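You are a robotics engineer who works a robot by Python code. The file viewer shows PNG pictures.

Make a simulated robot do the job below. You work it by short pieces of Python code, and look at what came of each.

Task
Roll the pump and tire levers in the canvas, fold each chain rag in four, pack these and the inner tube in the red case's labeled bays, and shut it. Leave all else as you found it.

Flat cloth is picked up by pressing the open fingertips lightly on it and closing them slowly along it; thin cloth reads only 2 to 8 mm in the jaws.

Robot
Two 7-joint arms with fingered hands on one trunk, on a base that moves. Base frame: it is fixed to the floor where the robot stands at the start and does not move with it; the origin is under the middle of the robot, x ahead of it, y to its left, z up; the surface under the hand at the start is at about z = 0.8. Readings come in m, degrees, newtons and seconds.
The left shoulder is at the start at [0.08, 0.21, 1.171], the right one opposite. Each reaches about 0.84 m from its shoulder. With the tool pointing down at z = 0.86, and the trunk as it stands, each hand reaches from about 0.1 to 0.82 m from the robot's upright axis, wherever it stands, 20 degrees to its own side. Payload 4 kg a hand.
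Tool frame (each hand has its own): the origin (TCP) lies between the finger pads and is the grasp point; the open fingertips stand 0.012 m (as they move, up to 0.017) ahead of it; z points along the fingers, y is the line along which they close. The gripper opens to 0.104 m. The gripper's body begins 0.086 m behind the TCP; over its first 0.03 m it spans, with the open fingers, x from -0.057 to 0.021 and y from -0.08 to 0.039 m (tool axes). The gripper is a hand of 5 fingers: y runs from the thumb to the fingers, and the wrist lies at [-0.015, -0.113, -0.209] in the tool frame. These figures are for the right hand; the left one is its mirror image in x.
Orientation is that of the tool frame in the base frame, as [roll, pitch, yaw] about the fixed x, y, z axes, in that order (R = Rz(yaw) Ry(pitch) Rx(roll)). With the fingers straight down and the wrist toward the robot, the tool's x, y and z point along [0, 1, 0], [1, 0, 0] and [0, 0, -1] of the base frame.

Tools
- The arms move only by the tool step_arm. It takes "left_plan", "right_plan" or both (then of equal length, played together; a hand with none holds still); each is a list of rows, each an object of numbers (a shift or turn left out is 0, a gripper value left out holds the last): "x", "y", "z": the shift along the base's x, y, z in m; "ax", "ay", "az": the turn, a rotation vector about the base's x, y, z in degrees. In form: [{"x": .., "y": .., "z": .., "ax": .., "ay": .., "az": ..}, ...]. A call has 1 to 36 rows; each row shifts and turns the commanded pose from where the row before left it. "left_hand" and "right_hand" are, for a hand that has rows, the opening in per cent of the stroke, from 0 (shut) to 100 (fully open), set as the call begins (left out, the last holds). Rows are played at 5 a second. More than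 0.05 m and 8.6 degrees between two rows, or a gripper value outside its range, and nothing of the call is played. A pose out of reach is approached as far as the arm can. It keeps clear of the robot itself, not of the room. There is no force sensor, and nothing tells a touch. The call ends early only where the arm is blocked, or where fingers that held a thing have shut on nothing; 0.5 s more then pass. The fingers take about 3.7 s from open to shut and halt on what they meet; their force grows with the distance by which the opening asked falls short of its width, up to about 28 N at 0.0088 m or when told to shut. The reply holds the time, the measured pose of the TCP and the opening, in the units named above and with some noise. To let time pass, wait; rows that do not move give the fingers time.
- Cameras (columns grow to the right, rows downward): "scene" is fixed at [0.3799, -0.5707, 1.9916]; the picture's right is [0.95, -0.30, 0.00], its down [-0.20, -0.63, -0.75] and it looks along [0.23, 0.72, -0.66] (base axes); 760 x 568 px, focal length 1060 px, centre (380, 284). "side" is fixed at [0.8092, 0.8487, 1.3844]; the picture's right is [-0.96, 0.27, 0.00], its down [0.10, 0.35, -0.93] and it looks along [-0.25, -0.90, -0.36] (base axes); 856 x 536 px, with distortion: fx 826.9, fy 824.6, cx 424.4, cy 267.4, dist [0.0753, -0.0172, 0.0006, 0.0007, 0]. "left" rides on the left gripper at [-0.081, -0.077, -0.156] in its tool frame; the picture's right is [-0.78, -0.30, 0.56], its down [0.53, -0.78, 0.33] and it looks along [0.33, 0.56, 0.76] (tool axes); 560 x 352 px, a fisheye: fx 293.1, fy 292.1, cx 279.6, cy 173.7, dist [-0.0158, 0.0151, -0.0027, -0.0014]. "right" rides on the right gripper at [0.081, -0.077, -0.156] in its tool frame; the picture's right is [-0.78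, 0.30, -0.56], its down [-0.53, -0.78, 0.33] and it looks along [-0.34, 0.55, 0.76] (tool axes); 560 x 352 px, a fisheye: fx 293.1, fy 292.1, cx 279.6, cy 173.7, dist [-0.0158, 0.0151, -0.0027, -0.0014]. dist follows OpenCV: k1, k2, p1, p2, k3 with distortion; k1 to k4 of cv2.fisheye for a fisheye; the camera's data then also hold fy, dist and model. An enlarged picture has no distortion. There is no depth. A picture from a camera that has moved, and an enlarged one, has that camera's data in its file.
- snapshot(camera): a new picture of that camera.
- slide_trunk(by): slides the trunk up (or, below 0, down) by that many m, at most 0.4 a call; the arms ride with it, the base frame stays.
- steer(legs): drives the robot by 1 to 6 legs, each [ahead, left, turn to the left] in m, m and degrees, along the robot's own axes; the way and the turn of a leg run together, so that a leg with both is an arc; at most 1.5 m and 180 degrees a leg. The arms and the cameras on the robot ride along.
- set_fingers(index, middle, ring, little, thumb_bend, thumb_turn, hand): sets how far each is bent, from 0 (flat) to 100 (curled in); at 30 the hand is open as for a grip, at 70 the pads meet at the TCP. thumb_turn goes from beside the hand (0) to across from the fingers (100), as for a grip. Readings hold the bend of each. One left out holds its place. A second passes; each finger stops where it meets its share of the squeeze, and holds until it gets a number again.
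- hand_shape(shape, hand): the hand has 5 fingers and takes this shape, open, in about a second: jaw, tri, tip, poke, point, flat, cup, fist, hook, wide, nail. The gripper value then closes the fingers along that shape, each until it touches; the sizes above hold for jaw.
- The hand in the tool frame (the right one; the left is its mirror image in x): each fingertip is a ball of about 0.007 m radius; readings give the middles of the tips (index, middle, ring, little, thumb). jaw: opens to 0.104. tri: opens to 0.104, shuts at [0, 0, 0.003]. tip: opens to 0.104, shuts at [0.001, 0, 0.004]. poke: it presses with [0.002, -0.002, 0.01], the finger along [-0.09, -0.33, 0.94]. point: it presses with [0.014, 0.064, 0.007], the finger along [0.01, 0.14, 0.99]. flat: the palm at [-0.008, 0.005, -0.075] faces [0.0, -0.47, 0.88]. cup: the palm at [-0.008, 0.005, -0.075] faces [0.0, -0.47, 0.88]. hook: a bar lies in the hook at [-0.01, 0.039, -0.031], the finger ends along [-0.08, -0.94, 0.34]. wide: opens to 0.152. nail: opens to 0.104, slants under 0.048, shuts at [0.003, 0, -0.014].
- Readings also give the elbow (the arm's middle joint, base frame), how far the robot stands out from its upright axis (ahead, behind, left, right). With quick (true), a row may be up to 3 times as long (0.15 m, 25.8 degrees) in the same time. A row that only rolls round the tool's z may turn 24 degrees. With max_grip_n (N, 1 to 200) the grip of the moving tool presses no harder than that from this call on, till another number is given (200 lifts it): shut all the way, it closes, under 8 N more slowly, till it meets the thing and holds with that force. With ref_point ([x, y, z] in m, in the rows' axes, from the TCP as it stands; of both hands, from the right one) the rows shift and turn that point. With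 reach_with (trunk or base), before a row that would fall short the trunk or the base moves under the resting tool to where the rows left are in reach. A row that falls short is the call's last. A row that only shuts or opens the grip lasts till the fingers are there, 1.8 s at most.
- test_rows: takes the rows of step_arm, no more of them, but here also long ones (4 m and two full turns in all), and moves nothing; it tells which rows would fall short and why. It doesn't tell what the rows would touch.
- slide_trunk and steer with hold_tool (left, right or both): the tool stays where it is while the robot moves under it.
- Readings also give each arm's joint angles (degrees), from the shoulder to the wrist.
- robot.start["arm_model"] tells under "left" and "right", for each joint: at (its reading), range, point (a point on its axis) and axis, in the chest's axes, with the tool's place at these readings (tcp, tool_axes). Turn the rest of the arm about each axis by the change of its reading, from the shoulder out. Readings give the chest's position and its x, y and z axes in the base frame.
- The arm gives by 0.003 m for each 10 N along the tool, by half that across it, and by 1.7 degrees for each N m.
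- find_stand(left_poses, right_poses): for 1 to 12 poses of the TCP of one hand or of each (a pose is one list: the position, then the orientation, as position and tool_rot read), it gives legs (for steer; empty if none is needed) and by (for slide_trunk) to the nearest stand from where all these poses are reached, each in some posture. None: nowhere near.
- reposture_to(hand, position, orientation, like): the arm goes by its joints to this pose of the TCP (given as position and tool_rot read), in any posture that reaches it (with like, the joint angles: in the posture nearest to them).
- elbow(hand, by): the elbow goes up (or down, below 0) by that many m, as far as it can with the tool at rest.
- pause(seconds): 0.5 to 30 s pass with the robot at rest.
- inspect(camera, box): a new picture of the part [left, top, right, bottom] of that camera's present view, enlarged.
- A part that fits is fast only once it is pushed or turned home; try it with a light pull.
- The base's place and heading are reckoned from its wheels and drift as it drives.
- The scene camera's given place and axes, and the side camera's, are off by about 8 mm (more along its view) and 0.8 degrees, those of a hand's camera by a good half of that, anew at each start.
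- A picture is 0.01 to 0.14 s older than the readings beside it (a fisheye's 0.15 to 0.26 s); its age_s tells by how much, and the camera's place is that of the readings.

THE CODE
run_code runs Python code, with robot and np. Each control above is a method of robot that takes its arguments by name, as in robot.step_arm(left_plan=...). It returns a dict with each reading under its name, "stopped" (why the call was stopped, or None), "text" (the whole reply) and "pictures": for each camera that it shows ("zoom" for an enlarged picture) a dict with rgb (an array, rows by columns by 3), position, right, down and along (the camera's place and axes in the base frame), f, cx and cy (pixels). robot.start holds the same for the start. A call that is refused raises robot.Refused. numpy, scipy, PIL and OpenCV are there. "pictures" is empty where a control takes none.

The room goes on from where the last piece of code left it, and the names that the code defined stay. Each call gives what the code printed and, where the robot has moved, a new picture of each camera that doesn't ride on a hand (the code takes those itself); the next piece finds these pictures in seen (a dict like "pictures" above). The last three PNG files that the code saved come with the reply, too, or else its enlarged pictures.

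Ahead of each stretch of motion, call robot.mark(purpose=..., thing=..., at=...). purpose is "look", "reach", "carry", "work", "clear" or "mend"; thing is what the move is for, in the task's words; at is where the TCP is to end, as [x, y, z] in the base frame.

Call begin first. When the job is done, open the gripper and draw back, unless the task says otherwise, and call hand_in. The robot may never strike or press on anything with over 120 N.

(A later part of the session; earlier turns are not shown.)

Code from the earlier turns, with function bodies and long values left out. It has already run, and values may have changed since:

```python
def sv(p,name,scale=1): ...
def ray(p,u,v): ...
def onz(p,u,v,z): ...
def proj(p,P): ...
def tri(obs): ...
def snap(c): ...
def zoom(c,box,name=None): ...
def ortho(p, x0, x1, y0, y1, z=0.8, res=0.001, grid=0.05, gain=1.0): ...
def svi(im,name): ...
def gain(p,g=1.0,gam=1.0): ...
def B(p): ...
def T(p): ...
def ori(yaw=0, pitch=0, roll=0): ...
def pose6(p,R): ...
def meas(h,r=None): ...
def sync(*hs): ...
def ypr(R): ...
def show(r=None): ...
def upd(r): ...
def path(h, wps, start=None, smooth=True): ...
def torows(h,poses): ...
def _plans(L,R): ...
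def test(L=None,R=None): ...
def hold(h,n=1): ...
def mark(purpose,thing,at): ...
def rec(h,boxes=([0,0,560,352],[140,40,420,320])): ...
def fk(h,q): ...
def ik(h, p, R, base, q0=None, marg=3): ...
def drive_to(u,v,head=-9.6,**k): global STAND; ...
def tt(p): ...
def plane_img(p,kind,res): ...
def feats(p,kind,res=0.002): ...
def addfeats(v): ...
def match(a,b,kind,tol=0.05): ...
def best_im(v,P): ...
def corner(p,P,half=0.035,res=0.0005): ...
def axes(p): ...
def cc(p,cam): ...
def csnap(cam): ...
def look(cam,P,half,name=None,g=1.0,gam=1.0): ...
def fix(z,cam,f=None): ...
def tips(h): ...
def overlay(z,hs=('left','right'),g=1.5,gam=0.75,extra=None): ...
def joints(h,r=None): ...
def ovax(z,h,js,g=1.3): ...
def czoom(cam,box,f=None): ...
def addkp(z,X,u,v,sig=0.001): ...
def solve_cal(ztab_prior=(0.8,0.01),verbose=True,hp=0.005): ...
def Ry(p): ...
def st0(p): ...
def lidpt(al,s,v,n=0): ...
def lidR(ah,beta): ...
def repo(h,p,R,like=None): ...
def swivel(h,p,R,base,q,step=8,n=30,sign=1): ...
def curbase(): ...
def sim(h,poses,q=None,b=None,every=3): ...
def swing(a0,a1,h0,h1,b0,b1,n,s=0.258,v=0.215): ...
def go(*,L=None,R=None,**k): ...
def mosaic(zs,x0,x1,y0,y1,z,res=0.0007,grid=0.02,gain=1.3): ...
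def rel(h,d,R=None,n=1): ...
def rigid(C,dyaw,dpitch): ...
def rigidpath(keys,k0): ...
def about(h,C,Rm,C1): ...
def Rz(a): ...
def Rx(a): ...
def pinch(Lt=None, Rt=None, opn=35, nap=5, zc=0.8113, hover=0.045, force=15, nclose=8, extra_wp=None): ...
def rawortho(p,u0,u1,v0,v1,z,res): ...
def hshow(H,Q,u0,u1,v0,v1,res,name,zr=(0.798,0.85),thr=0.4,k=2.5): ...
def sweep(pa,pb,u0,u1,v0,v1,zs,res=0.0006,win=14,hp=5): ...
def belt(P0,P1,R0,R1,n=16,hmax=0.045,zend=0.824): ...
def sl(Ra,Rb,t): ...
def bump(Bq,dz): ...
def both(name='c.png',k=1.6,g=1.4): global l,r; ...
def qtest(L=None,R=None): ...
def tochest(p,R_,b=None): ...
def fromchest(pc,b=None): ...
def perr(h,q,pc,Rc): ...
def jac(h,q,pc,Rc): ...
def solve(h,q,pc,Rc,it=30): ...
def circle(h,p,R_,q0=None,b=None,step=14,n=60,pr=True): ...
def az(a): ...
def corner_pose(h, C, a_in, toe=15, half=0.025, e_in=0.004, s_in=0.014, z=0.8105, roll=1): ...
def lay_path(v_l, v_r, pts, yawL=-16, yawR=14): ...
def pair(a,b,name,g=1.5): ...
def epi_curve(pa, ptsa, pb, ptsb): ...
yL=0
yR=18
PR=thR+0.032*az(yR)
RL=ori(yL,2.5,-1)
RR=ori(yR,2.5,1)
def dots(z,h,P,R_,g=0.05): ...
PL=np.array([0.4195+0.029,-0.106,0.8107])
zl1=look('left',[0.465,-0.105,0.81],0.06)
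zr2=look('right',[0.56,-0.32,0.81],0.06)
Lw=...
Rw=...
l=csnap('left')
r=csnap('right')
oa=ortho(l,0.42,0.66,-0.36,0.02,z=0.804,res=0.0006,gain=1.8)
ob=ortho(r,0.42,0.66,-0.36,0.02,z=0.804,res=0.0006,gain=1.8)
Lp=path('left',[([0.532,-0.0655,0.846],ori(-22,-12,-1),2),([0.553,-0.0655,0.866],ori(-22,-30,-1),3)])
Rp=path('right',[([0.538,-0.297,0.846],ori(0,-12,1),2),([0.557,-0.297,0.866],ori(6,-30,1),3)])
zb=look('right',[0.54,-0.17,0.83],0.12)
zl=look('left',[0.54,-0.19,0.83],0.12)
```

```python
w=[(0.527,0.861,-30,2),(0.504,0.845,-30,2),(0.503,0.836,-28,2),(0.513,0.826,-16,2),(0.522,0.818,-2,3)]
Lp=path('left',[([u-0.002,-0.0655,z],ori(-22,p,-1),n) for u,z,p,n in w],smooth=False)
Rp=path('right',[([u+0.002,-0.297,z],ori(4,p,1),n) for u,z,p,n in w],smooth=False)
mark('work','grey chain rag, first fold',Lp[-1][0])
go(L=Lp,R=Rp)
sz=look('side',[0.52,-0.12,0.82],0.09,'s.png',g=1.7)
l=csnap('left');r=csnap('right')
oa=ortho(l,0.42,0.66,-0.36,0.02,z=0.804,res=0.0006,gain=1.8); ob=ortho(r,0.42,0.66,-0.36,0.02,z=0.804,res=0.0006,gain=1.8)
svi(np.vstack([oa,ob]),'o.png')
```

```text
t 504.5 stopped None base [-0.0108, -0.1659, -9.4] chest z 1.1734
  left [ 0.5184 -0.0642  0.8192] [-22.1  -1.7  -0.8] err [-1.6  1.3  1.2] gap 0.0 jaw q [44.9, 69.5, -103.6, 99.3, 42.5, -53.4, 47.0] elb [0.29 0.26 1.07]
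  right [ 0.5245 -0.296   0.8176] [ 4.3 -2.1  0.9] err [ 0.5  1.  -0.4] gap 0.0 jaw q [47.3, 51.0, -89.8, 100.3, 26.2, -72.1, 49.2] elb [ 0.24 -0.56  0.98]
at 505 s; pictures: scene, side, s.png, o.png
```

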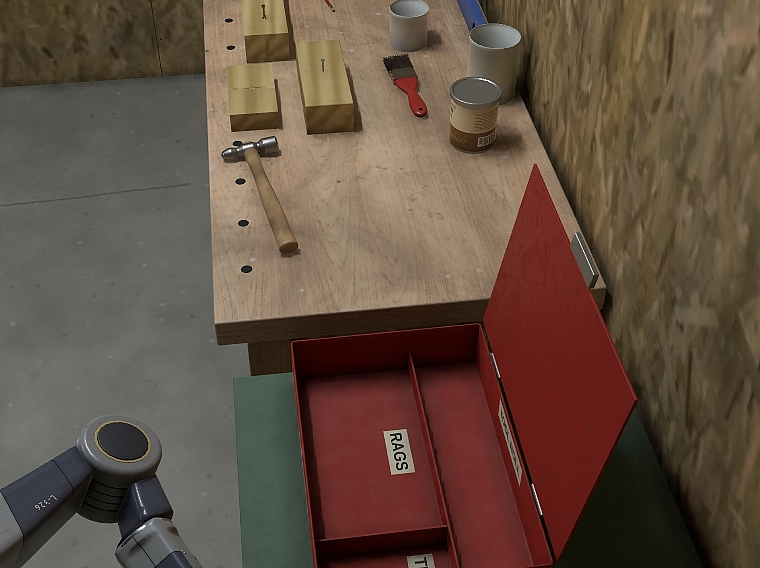

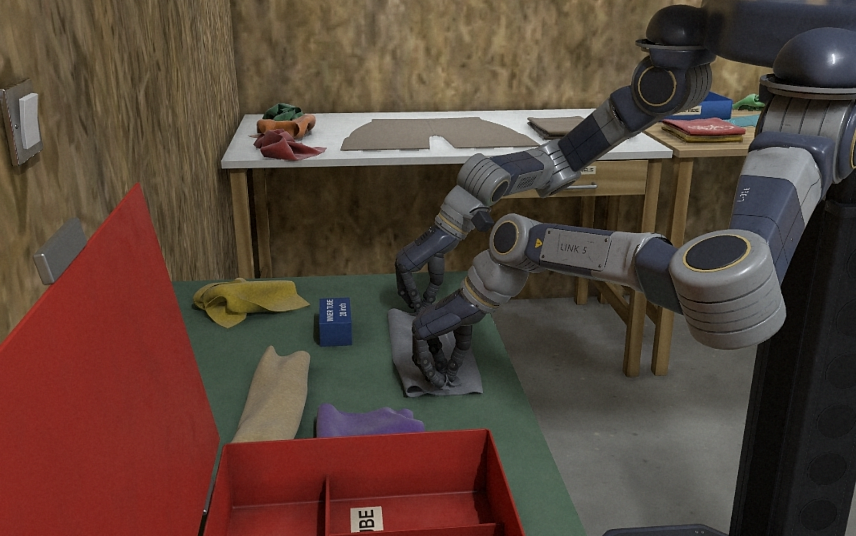

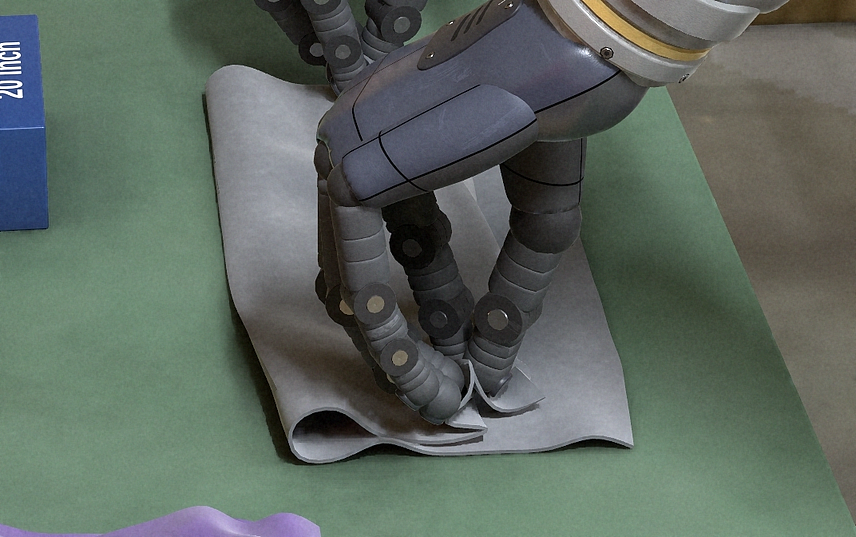

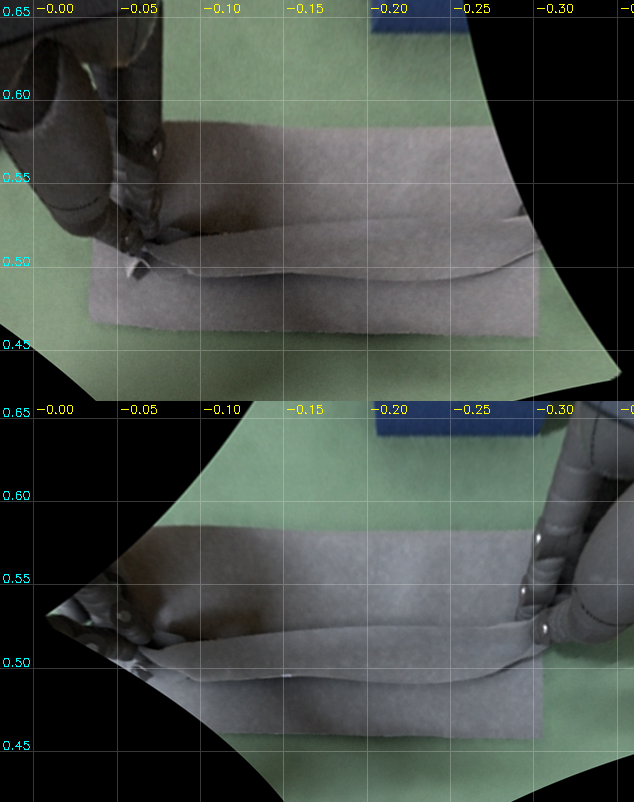

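```python
Lp=path('left',[([0.512,-0.0655,0.822],ori(-22,-6,-1),1),([0.497,-0.0655,0.822],ori(-22,-8,-1),2)],smooth=False)
Rp=path('right',[([0.515,-0.297,0.822],ori(4,-6,1),1),([0.499,-0.297,0.822],ori(4,-8,1),2)],smooth=False)
go(L=Lp,R=Rp)
sz=look('side',[0.52,-0.12,0.82],0.09,'s.png',g=1.7)
l=csnap('left');r=csnap('right')
oa=ortho(l,0.42,0.66,-0.36,0.02,z=0.804,res=0.0006,gain=1.8); ob=ortho(r,0.42,0.66,-0.36,0.02,z=0.804,res=0.0006,gain=1.8)
svi(np.vstack([oa,ob]),'o.png')
```

```text
t 505.6 stopped None base [-0.0108, -0.166, -9.4] chest z 1.1734
  left [ 0.4954 -0.0635  0.8218] [-21.9  -7.7  -0.8] err [-1.6  2.  -0.2] gap 0.0 jaw q [43.3, 72.3, -103.4, 100.8, 49.1, -58.6, 46.9] elb [0.29 0.25 1.09]
  right [ 0.5002 -0.2958  0.8216] [ 4.1 -8.2  0.9] err [ 1.2  1.2 -0.4] gap 0.0 jaw q [46.5, 52.0, -88.2, 101.9, 32.0, -78.6, 48.5] elb [ 0.25 -0.56  0.99]
at 506 s; pictures: scene, side, s.png, o.png
```

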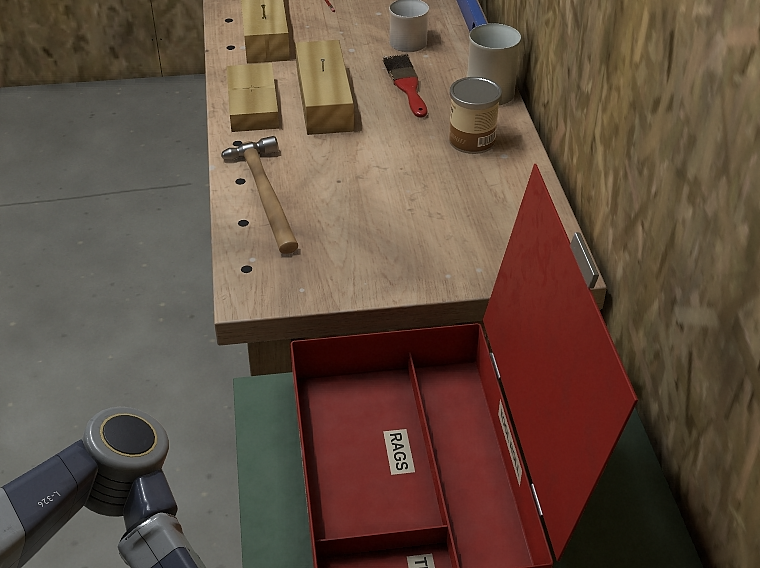

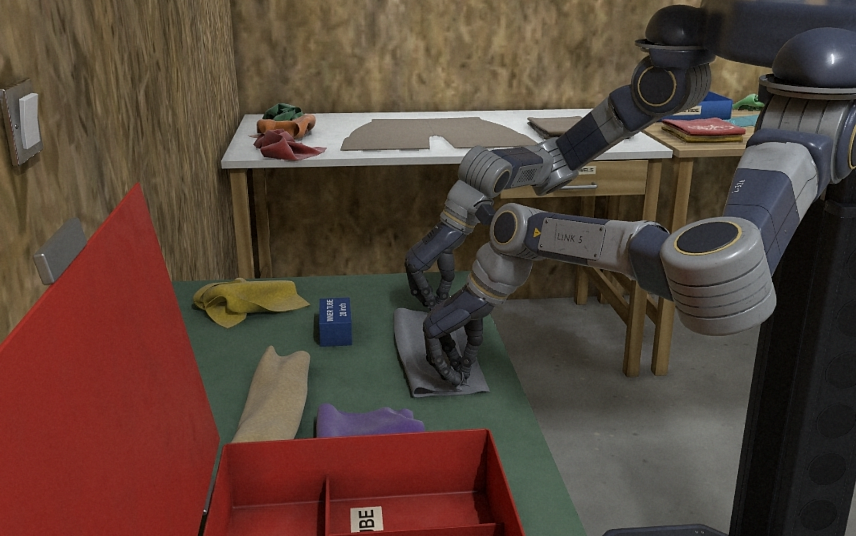

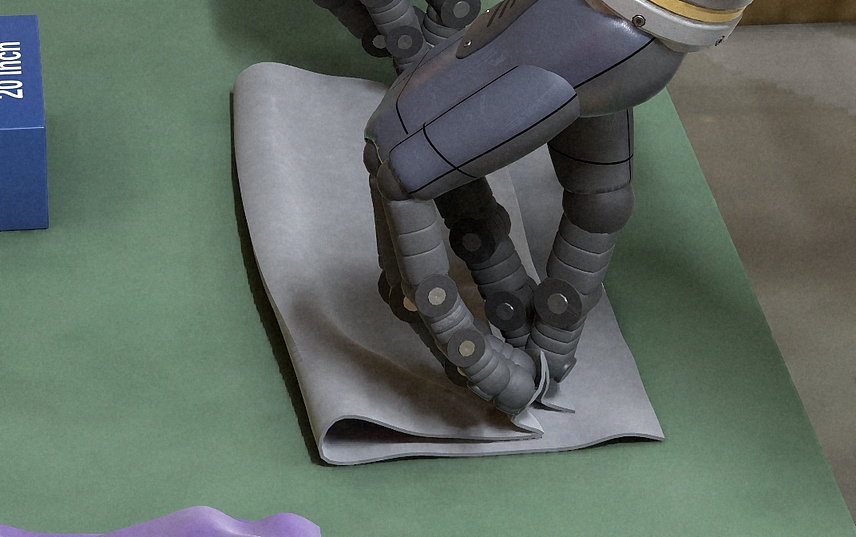

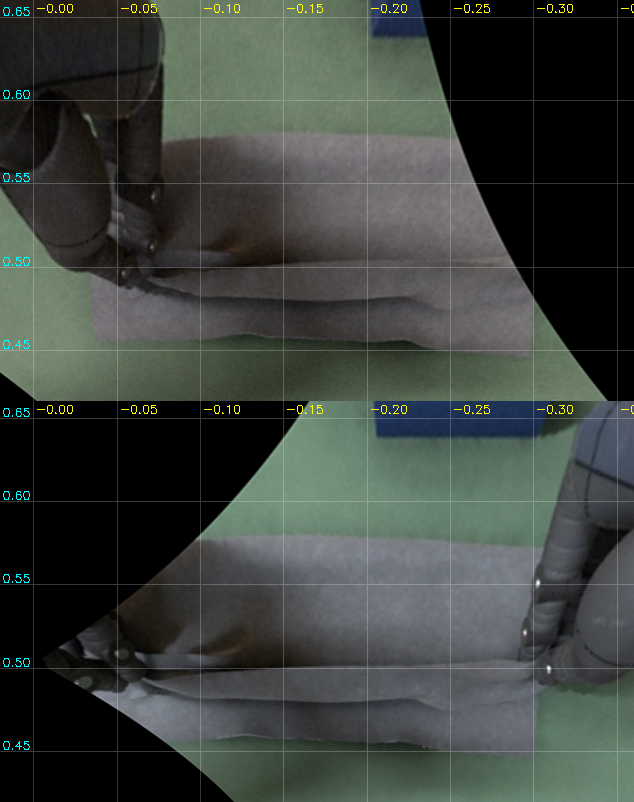

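```python
mark('clear','grey chain rag',[0.50,-0.066,0.88])
Lp=path('left',[([0.492,-0.0655,0.821],None,6),([0.492,-0.0655,0.88],ori(-26,-2,0),4)],smooth=False)
Rp=path('right',[([0.494,-0.297,0.821],None,6),([0.494,-0.297,0.88],ori(8,-2,0),4)],smooth=False)
go(L=Lp,R=Rp,lh=42,rh=42)
sz=look('side',[0.52,-0.15,0.82],0.11,'s.png',g=1.7)
l=csnap('left');r=csnap('right')
oa=ortho(l,0.42,0.66,-0.36,0.02,z=0.804,res=0.0006,gain=1.8); ob=ortho(r,0.42,0.66,-0.36,0.02,z=0.804,res=0.0006,gain=1.8)
svi(np.vstack([oa,ob]),'o.png')
```

```text
t 508.9 stopped None base [-0.0108, -0.1659, -9.4] chest z 1.1721
  left [ 0.4913 -0.0631  0.8802] [-25.9  -1.9   0.4] err [-0.7  2.4  0.2] gap 0.0434 jaw q [47.5, 77.1, -98.7, 109.6, 50.4, -59.8, 45.0] elb [0.28 0.27 1.11]
  right [ 0.4953 -0.2966  0.8791] [ 8.1 -2.1 -0.3] err [ 1.3  0.4 -0.9] gap 0.0434 jaw q [48.4, 56.6, -85.6, 111.3, 33.2, -81.7, 47.7] elb [ 0.25 -0.58  1.01]
at 509 s; pictures: scene, side, s.png, o.png
```

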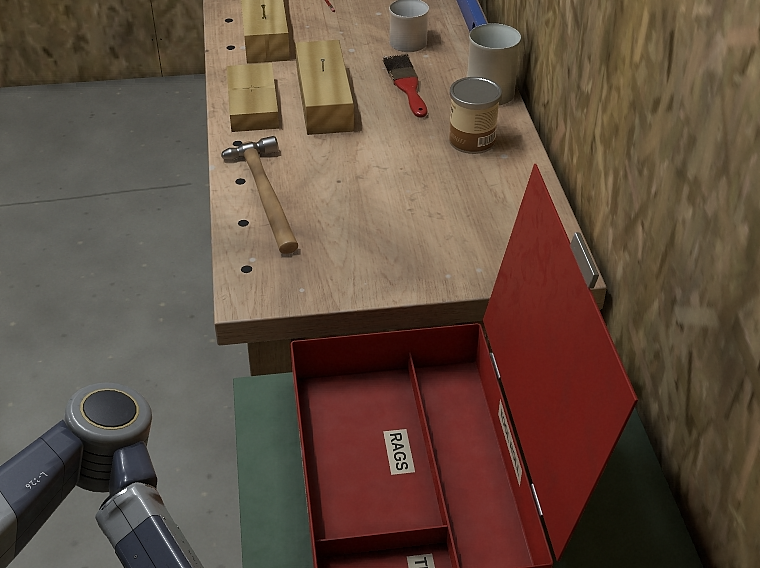

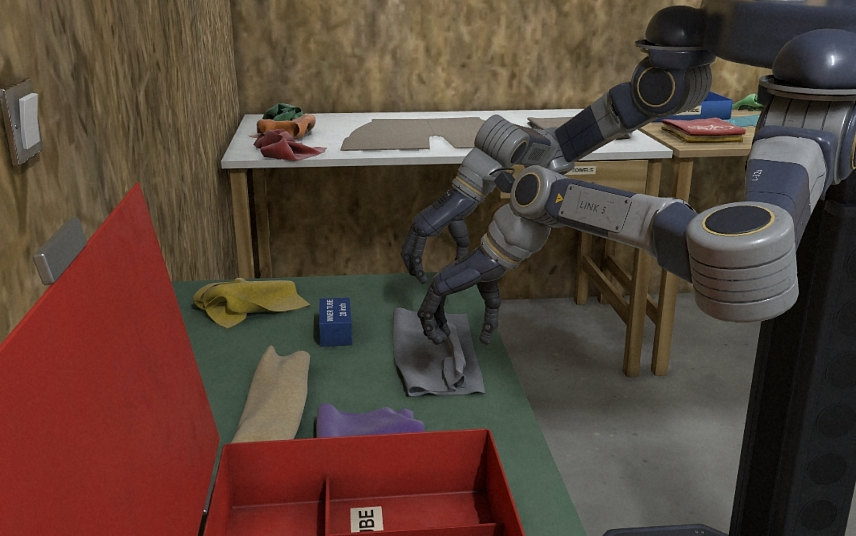

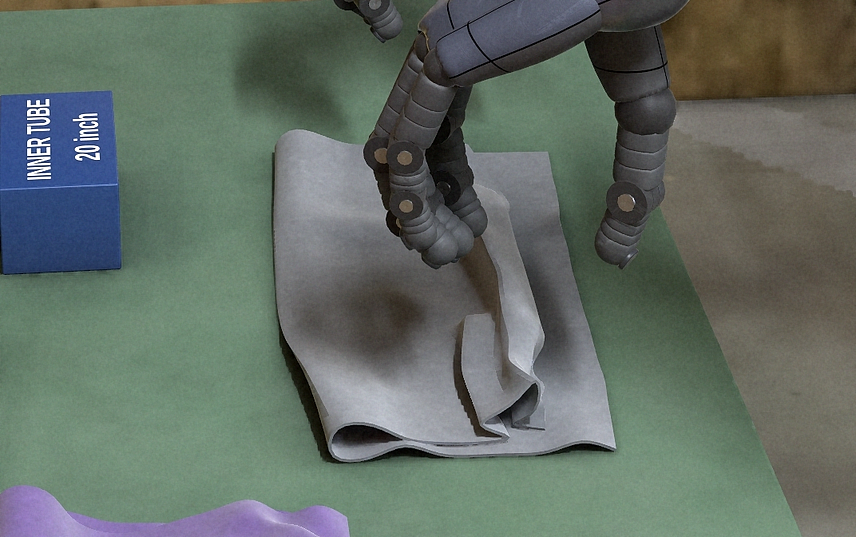

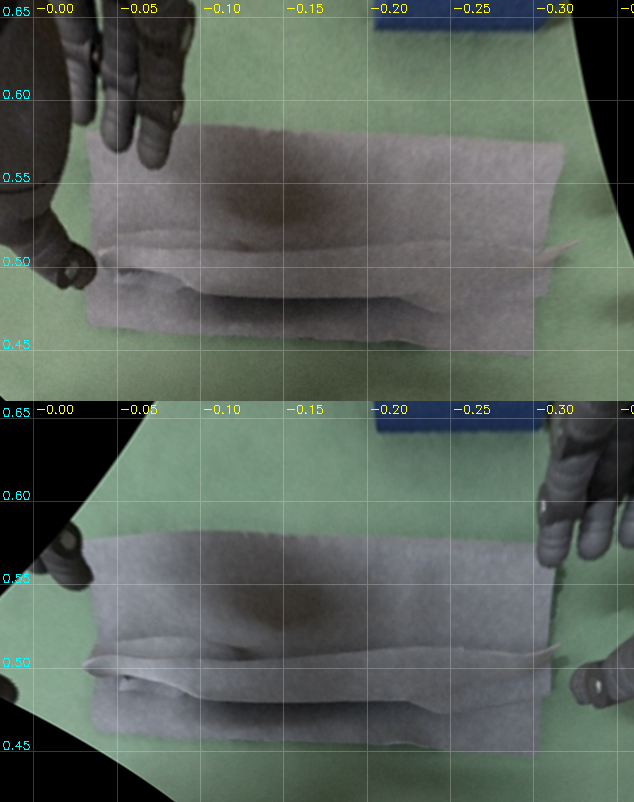

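```python
yL=-10;yR=8
PL=np.array([0.4905,-0.098,0])+0.0215*az(yL); PR=np.array([0.489,-0.293,0])+0.0215*az(yR); PL[2]=PR[2]=0.8122
RL=ori(yL,1,-1);RR=ori(yR,1,1)
Lp=path('left',[(PL+[0,0,0.03],RL,3),(PL,RL,3)]);Rp=path('right',[(PR+[0,0,0.03],RR,3),(PR,RR,3)])
qtest(L=Lp,R=Rp)
mark('work','grey chain rag, smooth the top layer',PL)
go(L=Lp,R=Rp,lh=26,rh=26)
zb=look('right',[0.50,-0.285,0.81],0.06); zl=look('left',[0.50,-0.10,0.81],0.06); pair(zl,zb,'b.png',2.0)
```

```text
every row is in reach
t 510.6 stopped None base [-0.0108, -0.1659, -9.4] chest z 1.1729
  left [ 0.5104 -0.1002  0.8139] [-9.9  1.1 -0.8] err [-1.3  1.5  1.7] gap 0.0264 jaw q [37.0, 64.9, -103.6, 101.2, 27.1, -64.9, 69.7] elb [0.31 0.22 1.05]
  right [ 0.511  -0.2892  0.8139] [8.2 0.9 0.8] err [0.7 0.8 1.7] gap 0.0273 jaw q [51.4, 48.9, -94.2, 104.0, 22.4, -68.5, 47.8] elb [ 0.22 -0.57  0.98]
at 511 s; pictures: scene, side, b.png
```

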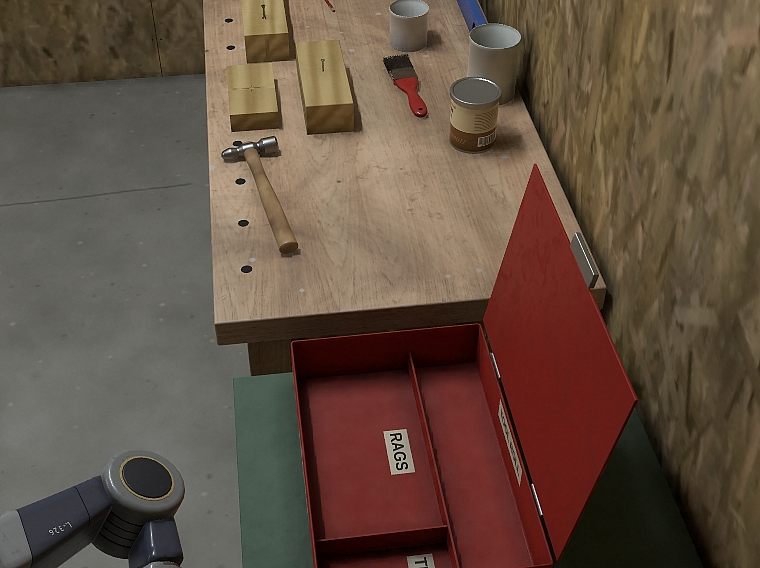

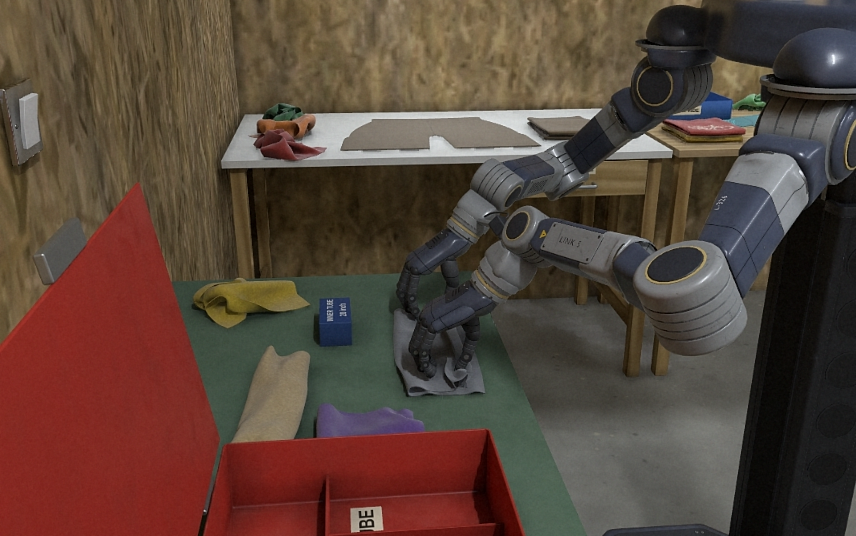

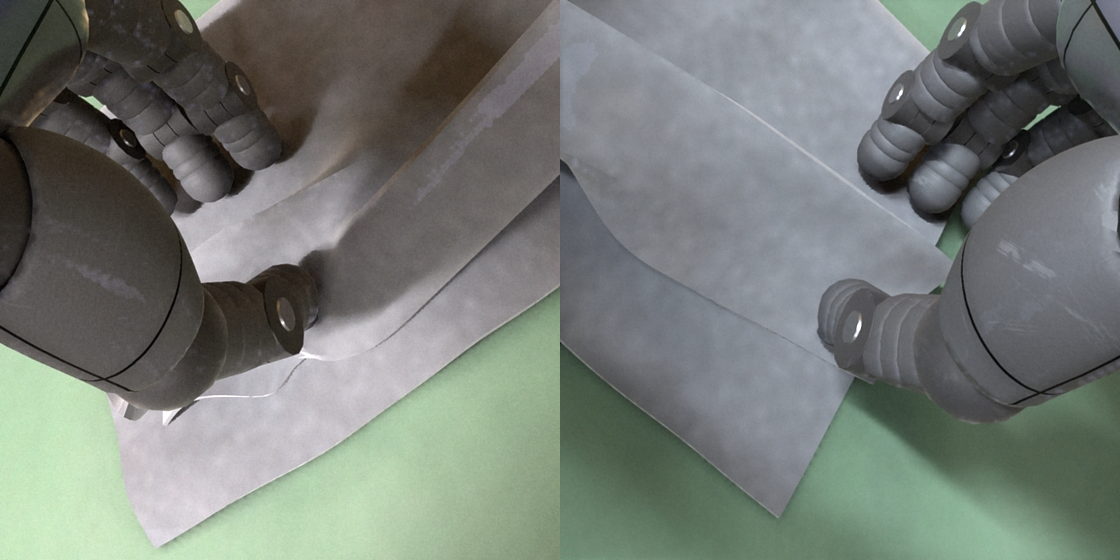

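```python
Lp=path('left',[(PL-0.0135*az(yL),RL,5),(None,None,1),(PL-0.0135*az(yL)+[0,0,0.06],RL,3)],smooth=False)
Rp=path('right',[(PR-0.0145*az(yR),RR,5),(None,None,1),(PR-0.0145*az(yR)+[0,0,0.06],RR,3)],smooth=False)
go(L=Lp,R=Rp,lh=52,rh=54)
sz=look('side',[0.52,-0.15,0.82],0.11,'s.png',g=1.7)
l=csnap('left');r=csnap('right')
oa=ortho(l,0.42,0.66,-0.36,0.02,z=0.804,res=0.0006,gain=1.8); ob=ortho(r,0.42,0.66,-0.36,0.02,z=0.804,res=0.0006,gain=1.8)
svi(np.vstack([oa,ob]),'o.png')
```

```text
t 512.9 stopped None base [-0.0108, -0.166, -9.4] chest z 1.1721
  left [ 0.497  -0.0983  0.8727] [-10.    1.1  -0.9] err [-1.4  1.1  0.5] gap 0.053 jaw q [37.7, 70.7, -97.5, 109.3, 34.5, -72.8, 68.9] elb [0.31 0.23 1.08]
  right [ 0.4973 -0.2917  0.8719] [8.1 0.9 0.8] err [ 1.4  0.3 -0.3] gap 0.0552 jaw q [50.4, 53.9, -88.1, 112.2, 28.7, -78.1, 48.4] elb [ 0.24 -0.58  1.  ]
at 513 s; pictures: scene, side, s.png, o.png
```

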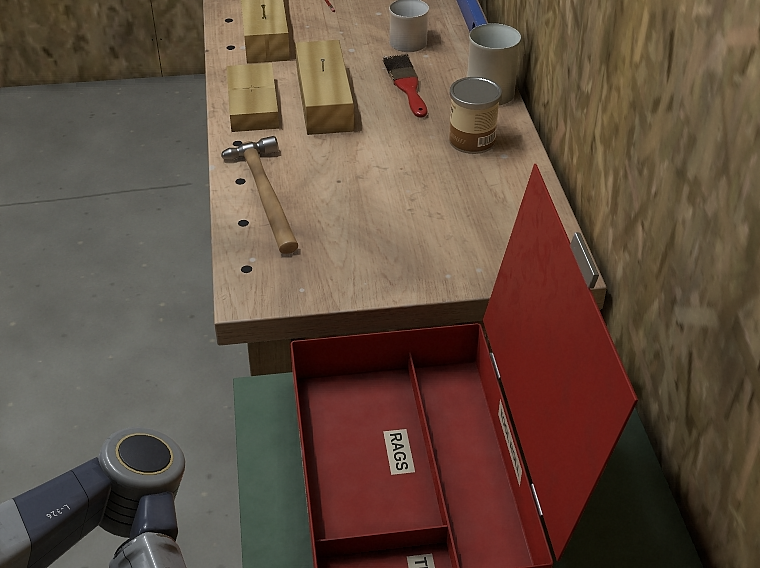

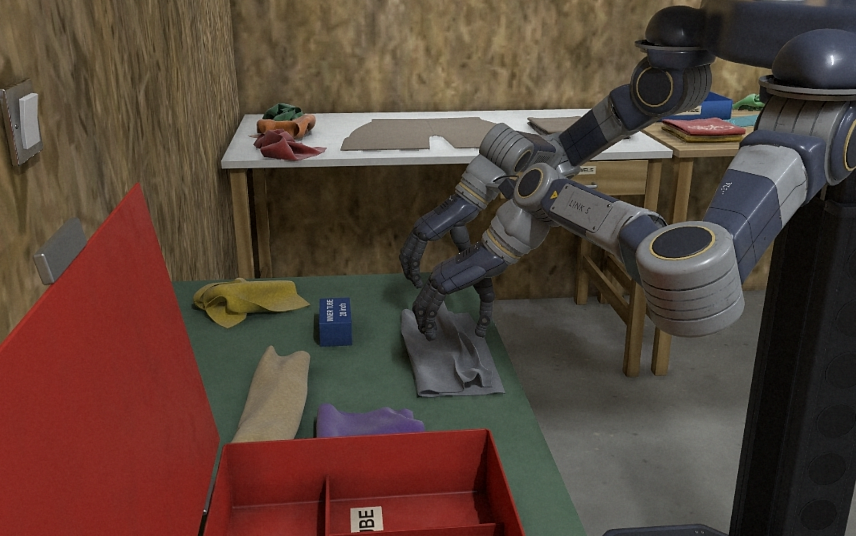

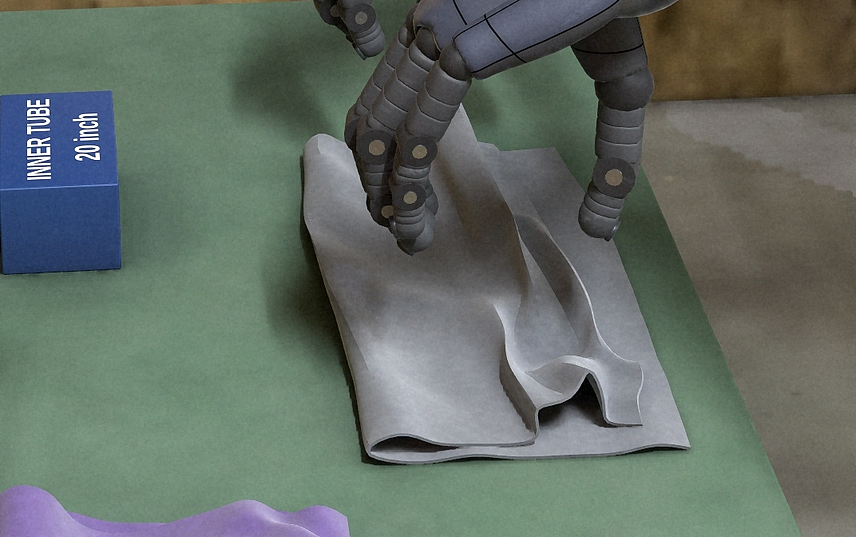

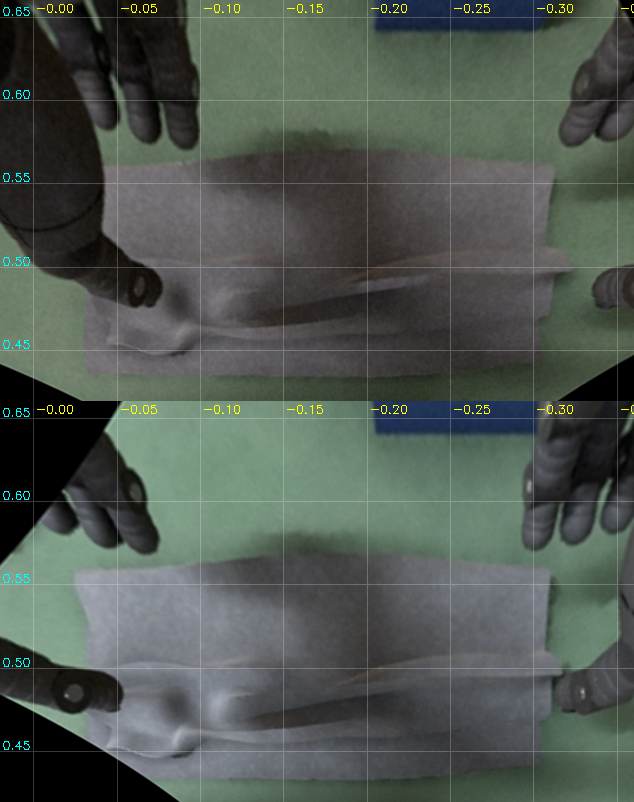

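```python
Pc=np.array([0.506,-0.1705,0.8118]); Rc=ori(-91,1,0)
Lp=path('left',[([0.50,-0.105,0.895],ori(-40,1,0),4),([0.505,-0.15,0.875],ori(-78,1,0),5),(Pc+[0,0,0.03],Rc,3)])
Rp=path('right',[([0.51,-0.36,0.93],ori(12,6,0),4),([0.60,-0.45,1.0],ori(15,20,0),8)])
qtest(L=Lp,R=Rp)
mark('reach','grey chain rag, middle of the strip',Pc)
go(L=Lp,R=Rp,lh=68,rh=48)
l=csnap('left');r=csnap('right')
oa=ortho(l,0.40,0.62,-0.34,0.0,z=0.804,res=0.0006,gain=1.8)
svi(oa,'o.png')
sz=look('side',[0.50,-0.17,0.82],0.11,'s.png',g=1.7)
```

```text
every row is in reach
t 516.4 stopped None base [-0.0108, -0.166, -9.4] chest z 1.1725
  left [ 0.5047 -0.1694  0.8409] [-90.7   1.    0. ] err [-1.3  1.1 -0.9] gap 0.0716 jaw q [27.2, 71.2, -92.1, 76.3, 100.5, -56.3, -50.5] elb [0.34 0.19 1.08]
  right [ 0.6015 -0.4494  0.9994] [14.8 19.9 -0.3] err [ 1.5  0.6 -0.6] gap 0.0499 jaw q [68.0, 65.7, -71.0, 99.8, 58.5, -54.9, 9.7] elb [ 0.18 -0.64  1.04]
at 516 s; pictures: scene, side, o.png, s.png
```

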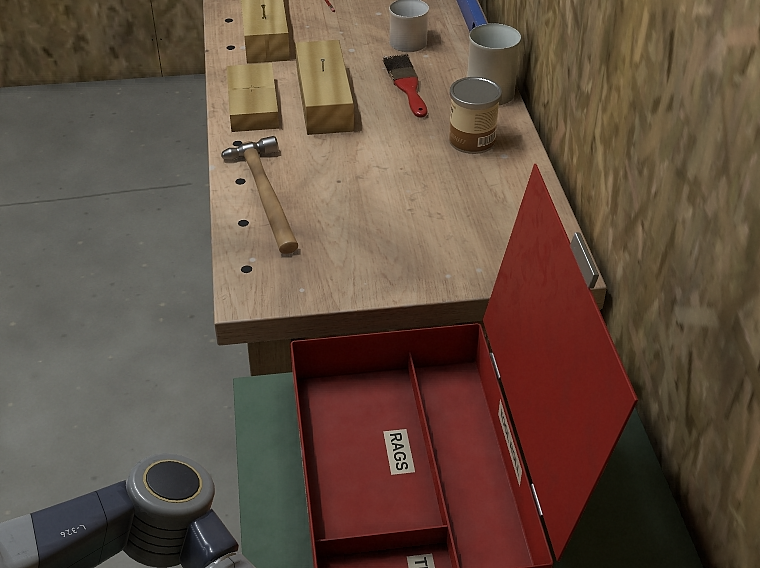

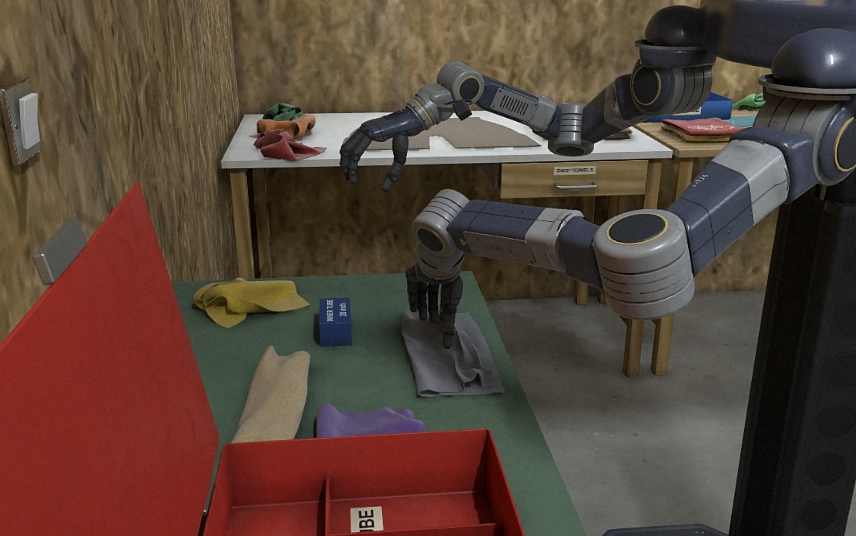

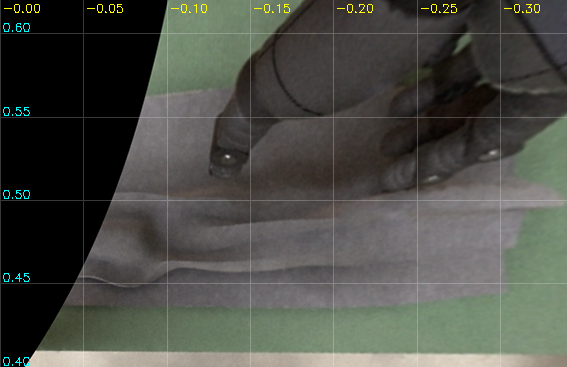

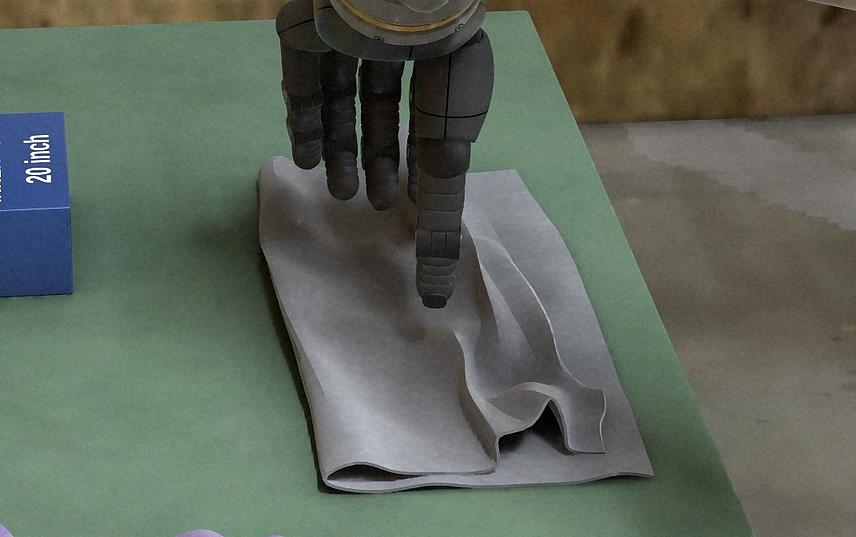

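```python
Pc=np.array([0.512,-0.1705,0.8118])
go(L=path('left',[(Pc,Rc,4)]))
mark('work','grey chain rag, second fold',[0.505,-0.04,0.95])
go(L=hold('left',16),lh=0,max_grip_n=7.5)
sz=look('side',[0.50,-0.17,0.82],0.11,'s.png',g=1.7)
zl=look('left',[0.50,-0.17,0.81],0.11); zb=look('right',[0.50,-0.19,0.81],0.12); pair(zl,zb,'b.png',2.0)
```

```text
t 517.7 stopped None base [-0.0108, -0.1659, -9.4] chest z 1.1724
  left [ 0.511  -0.1695  0.8132] [-90.7   0.8   0.1] err [-1.   1.   1.4] gap 0.0716 jaw q [25.8, 68.7, -93.4, 72.0, 100.8, -54.5, -54.3] elb [0.34 0.18 1.06]
  right [ 0.601  -0.4496  0.9997] [14.8 19.9 -0.3] err [ 1.   0.4 -0.3] gap 0.0499 jaw q [67.9, 65.7, -71.0, 99.7, 58.5, -54.9, 9.7] elb [ 0.18 -0.64  1.04]
t 523.8 stopped None base [-0.0108, -0.1659, -9.4] chest z 1.1723
  left [ 0.5117 -0.1692  0.8136] [-90.7   1.    0.1] err [-0.3  1.3  1.8] gap 0.0 jaw q [25.8, 68.7, -93.3, 72.0, 100.9, -54.5, -54.5] elb [0.34 0.18 1.06]
  right [ 0.6014 -0.4494  0.9994] [14.8 19.9 -0.3] err [ 1.4  0.6 -0.6] gap 0.0499 jaw q [67.9, 65.7, -71.0, 99.7, 58.5, -54.9, 9.7] elb [ 0.18 -0.64  1.04]
at 524 s; pictures: scene, side, s.png, b.png
```

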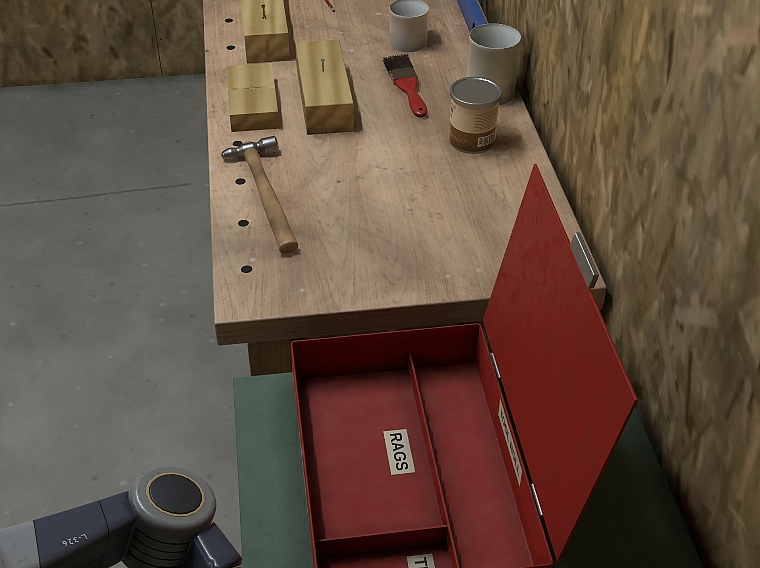

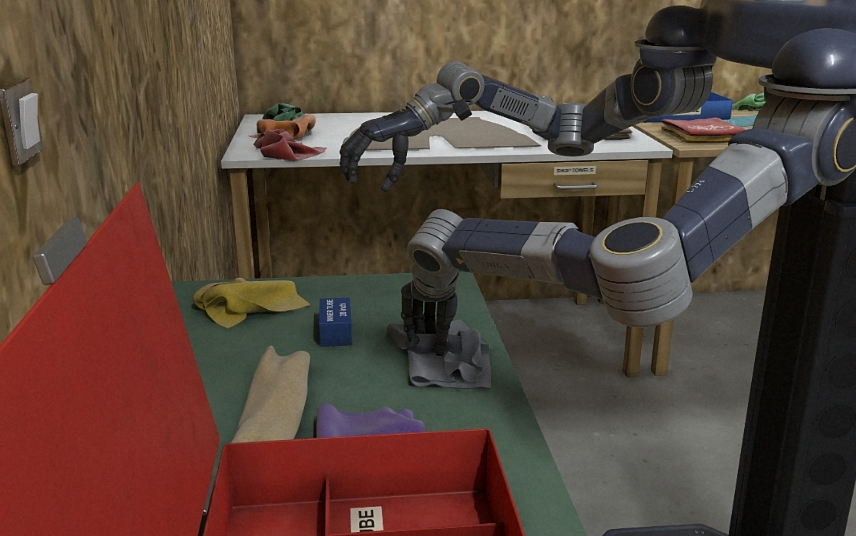

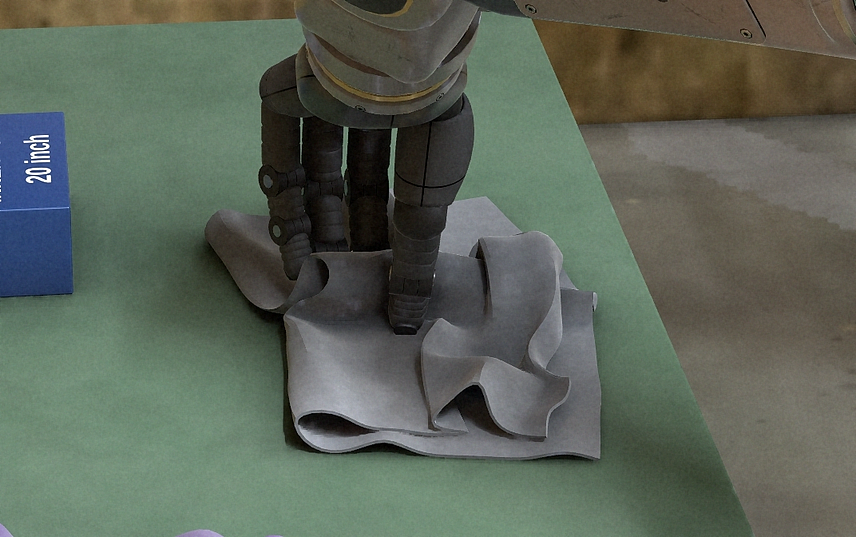

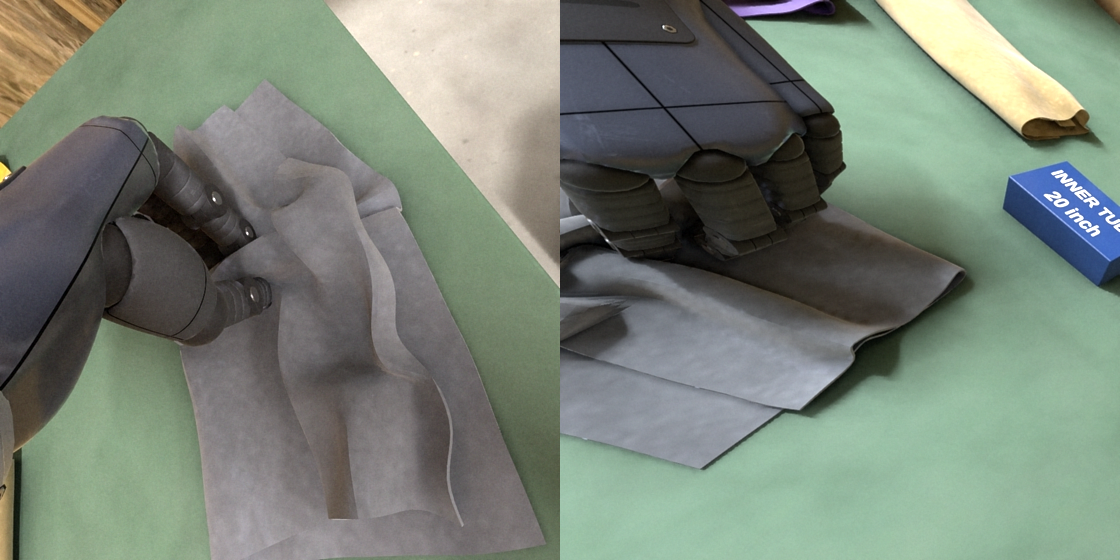

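```python
go(L=path('left',[([0.512,-0.1705,0.85],Rc,3),([0.508,-0.14,0.93],Rc,4),([0.503,-0.06,0.952],Rc,4)]),max_grip_n=15)
sz=look('side',[0.50,-0.06,0.88],0.11,'s.png',g=1.7)
zl=look('left',[0.50,-0.06,0.88],0.10); zb=look('right',[0.50,-0.06,0.88],0.12); pair(zl,zb,'b.png',2.0)
```

```text
t 526.5 stopped None base [-0.0108, -0.1659, -9.4] chest z 1.1727
  left [ 0.502  -0.0582  0.9519] [-90.7   1.1   0.1] err [-1.   1.8 -0.1] gap 0.0 jaw q [44.2, 81.7, -83.3, 84.7, 111.3, -72.1, -54.7] elb [0.3  0.26 1.13]
  right [ 0.6016 -0.4488  0.9995] [14.8 19.9 -0.4] err [ 1.6  1.2 -0.5] gap 0.0499 jaw q [67.9, 65.7, -71.0, 99.7, 58.5, -54.9, 9.7] elb [ 0.18 -0.63  1.04]
at 527 s; pictures: scene, side, s.png, b.png
```

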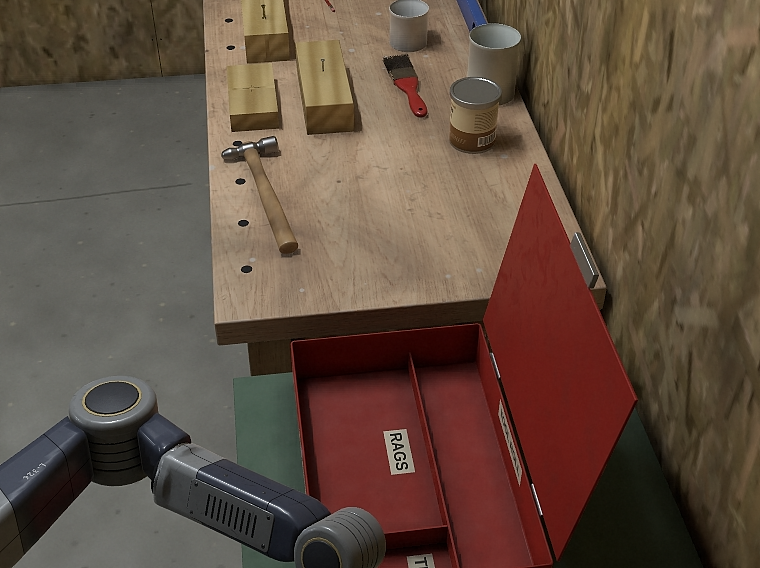

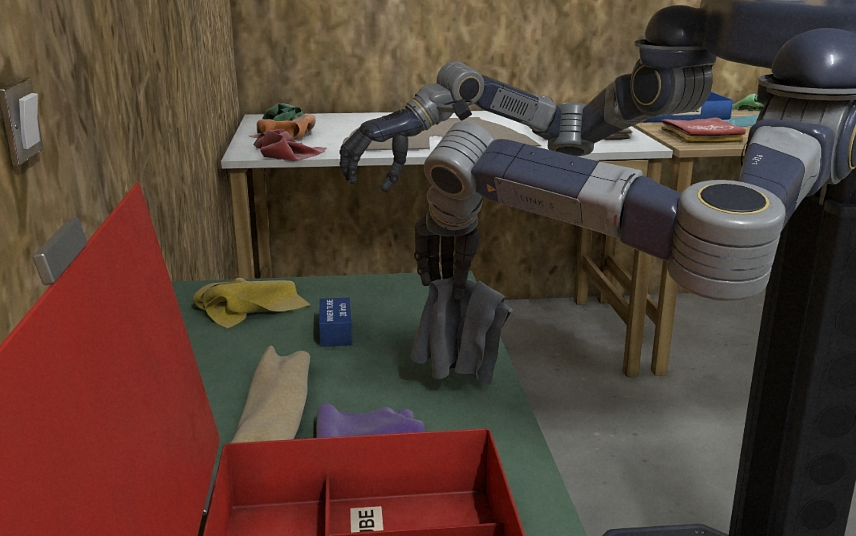

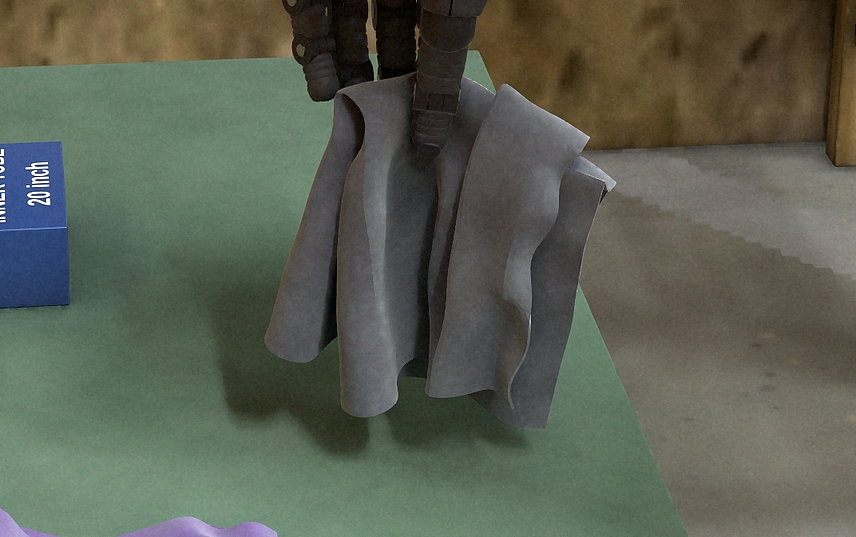

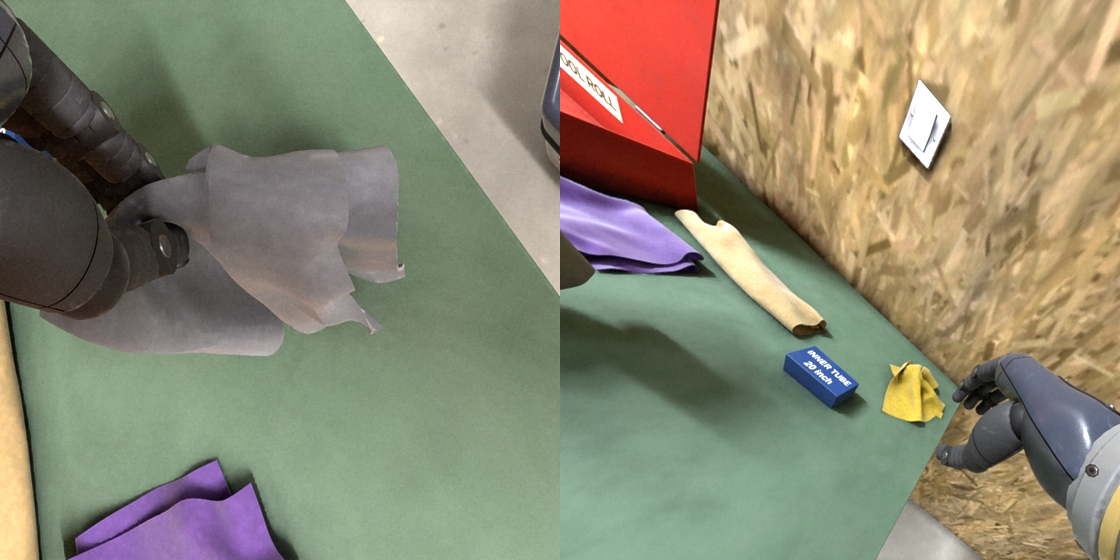

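```python
v0=-0.018; uu=0.497
Lp=path('left',[([uu,v0-0.028,0.941],Rc,2),([uu,v0+0.012,0.916],Rc,3),([uu,v0+0.107,0.845],Rc,6),([uu,v0+0.133,0.824],Rc,3)],smooth=False)
mark('carry','grey chain rag, folded in four',Lp[-1][0])
go(L=Lp)
sz=look('side',[0.50,0.05,0.83],0.11,'s.png',g=1.7)
zl=look('left',[0.49,0.05,0.81],0.11,'b.png',g=2.0)
```

```text
t 530.8 stopped None base [-0.0108, -0.166, -9.4] chest z 1.1729
  left [0.4952 0.1174 0.824 ] [-90.7   1.    0. ] err [-1.8  2.4  0. ] gap 0.0 jaw q [61.1, 68.8, -89.7, 68.4, 108.5, -79.2, -88.5] elb [0.22 0.3  1.06]
  right [ 0.6016 -0.4488  0.9994] [14.8 19.9 -0.3] err [ 1.6  1.2 -0.6] gap 0.0499 jaw q [67.9, 65.6, -71.0, 99.7, 58.4, -54.8, 9.7] elb [ 0.18 -0.63  1.04]
at 531 s; pictures: scene, side, s.png, b.png
```

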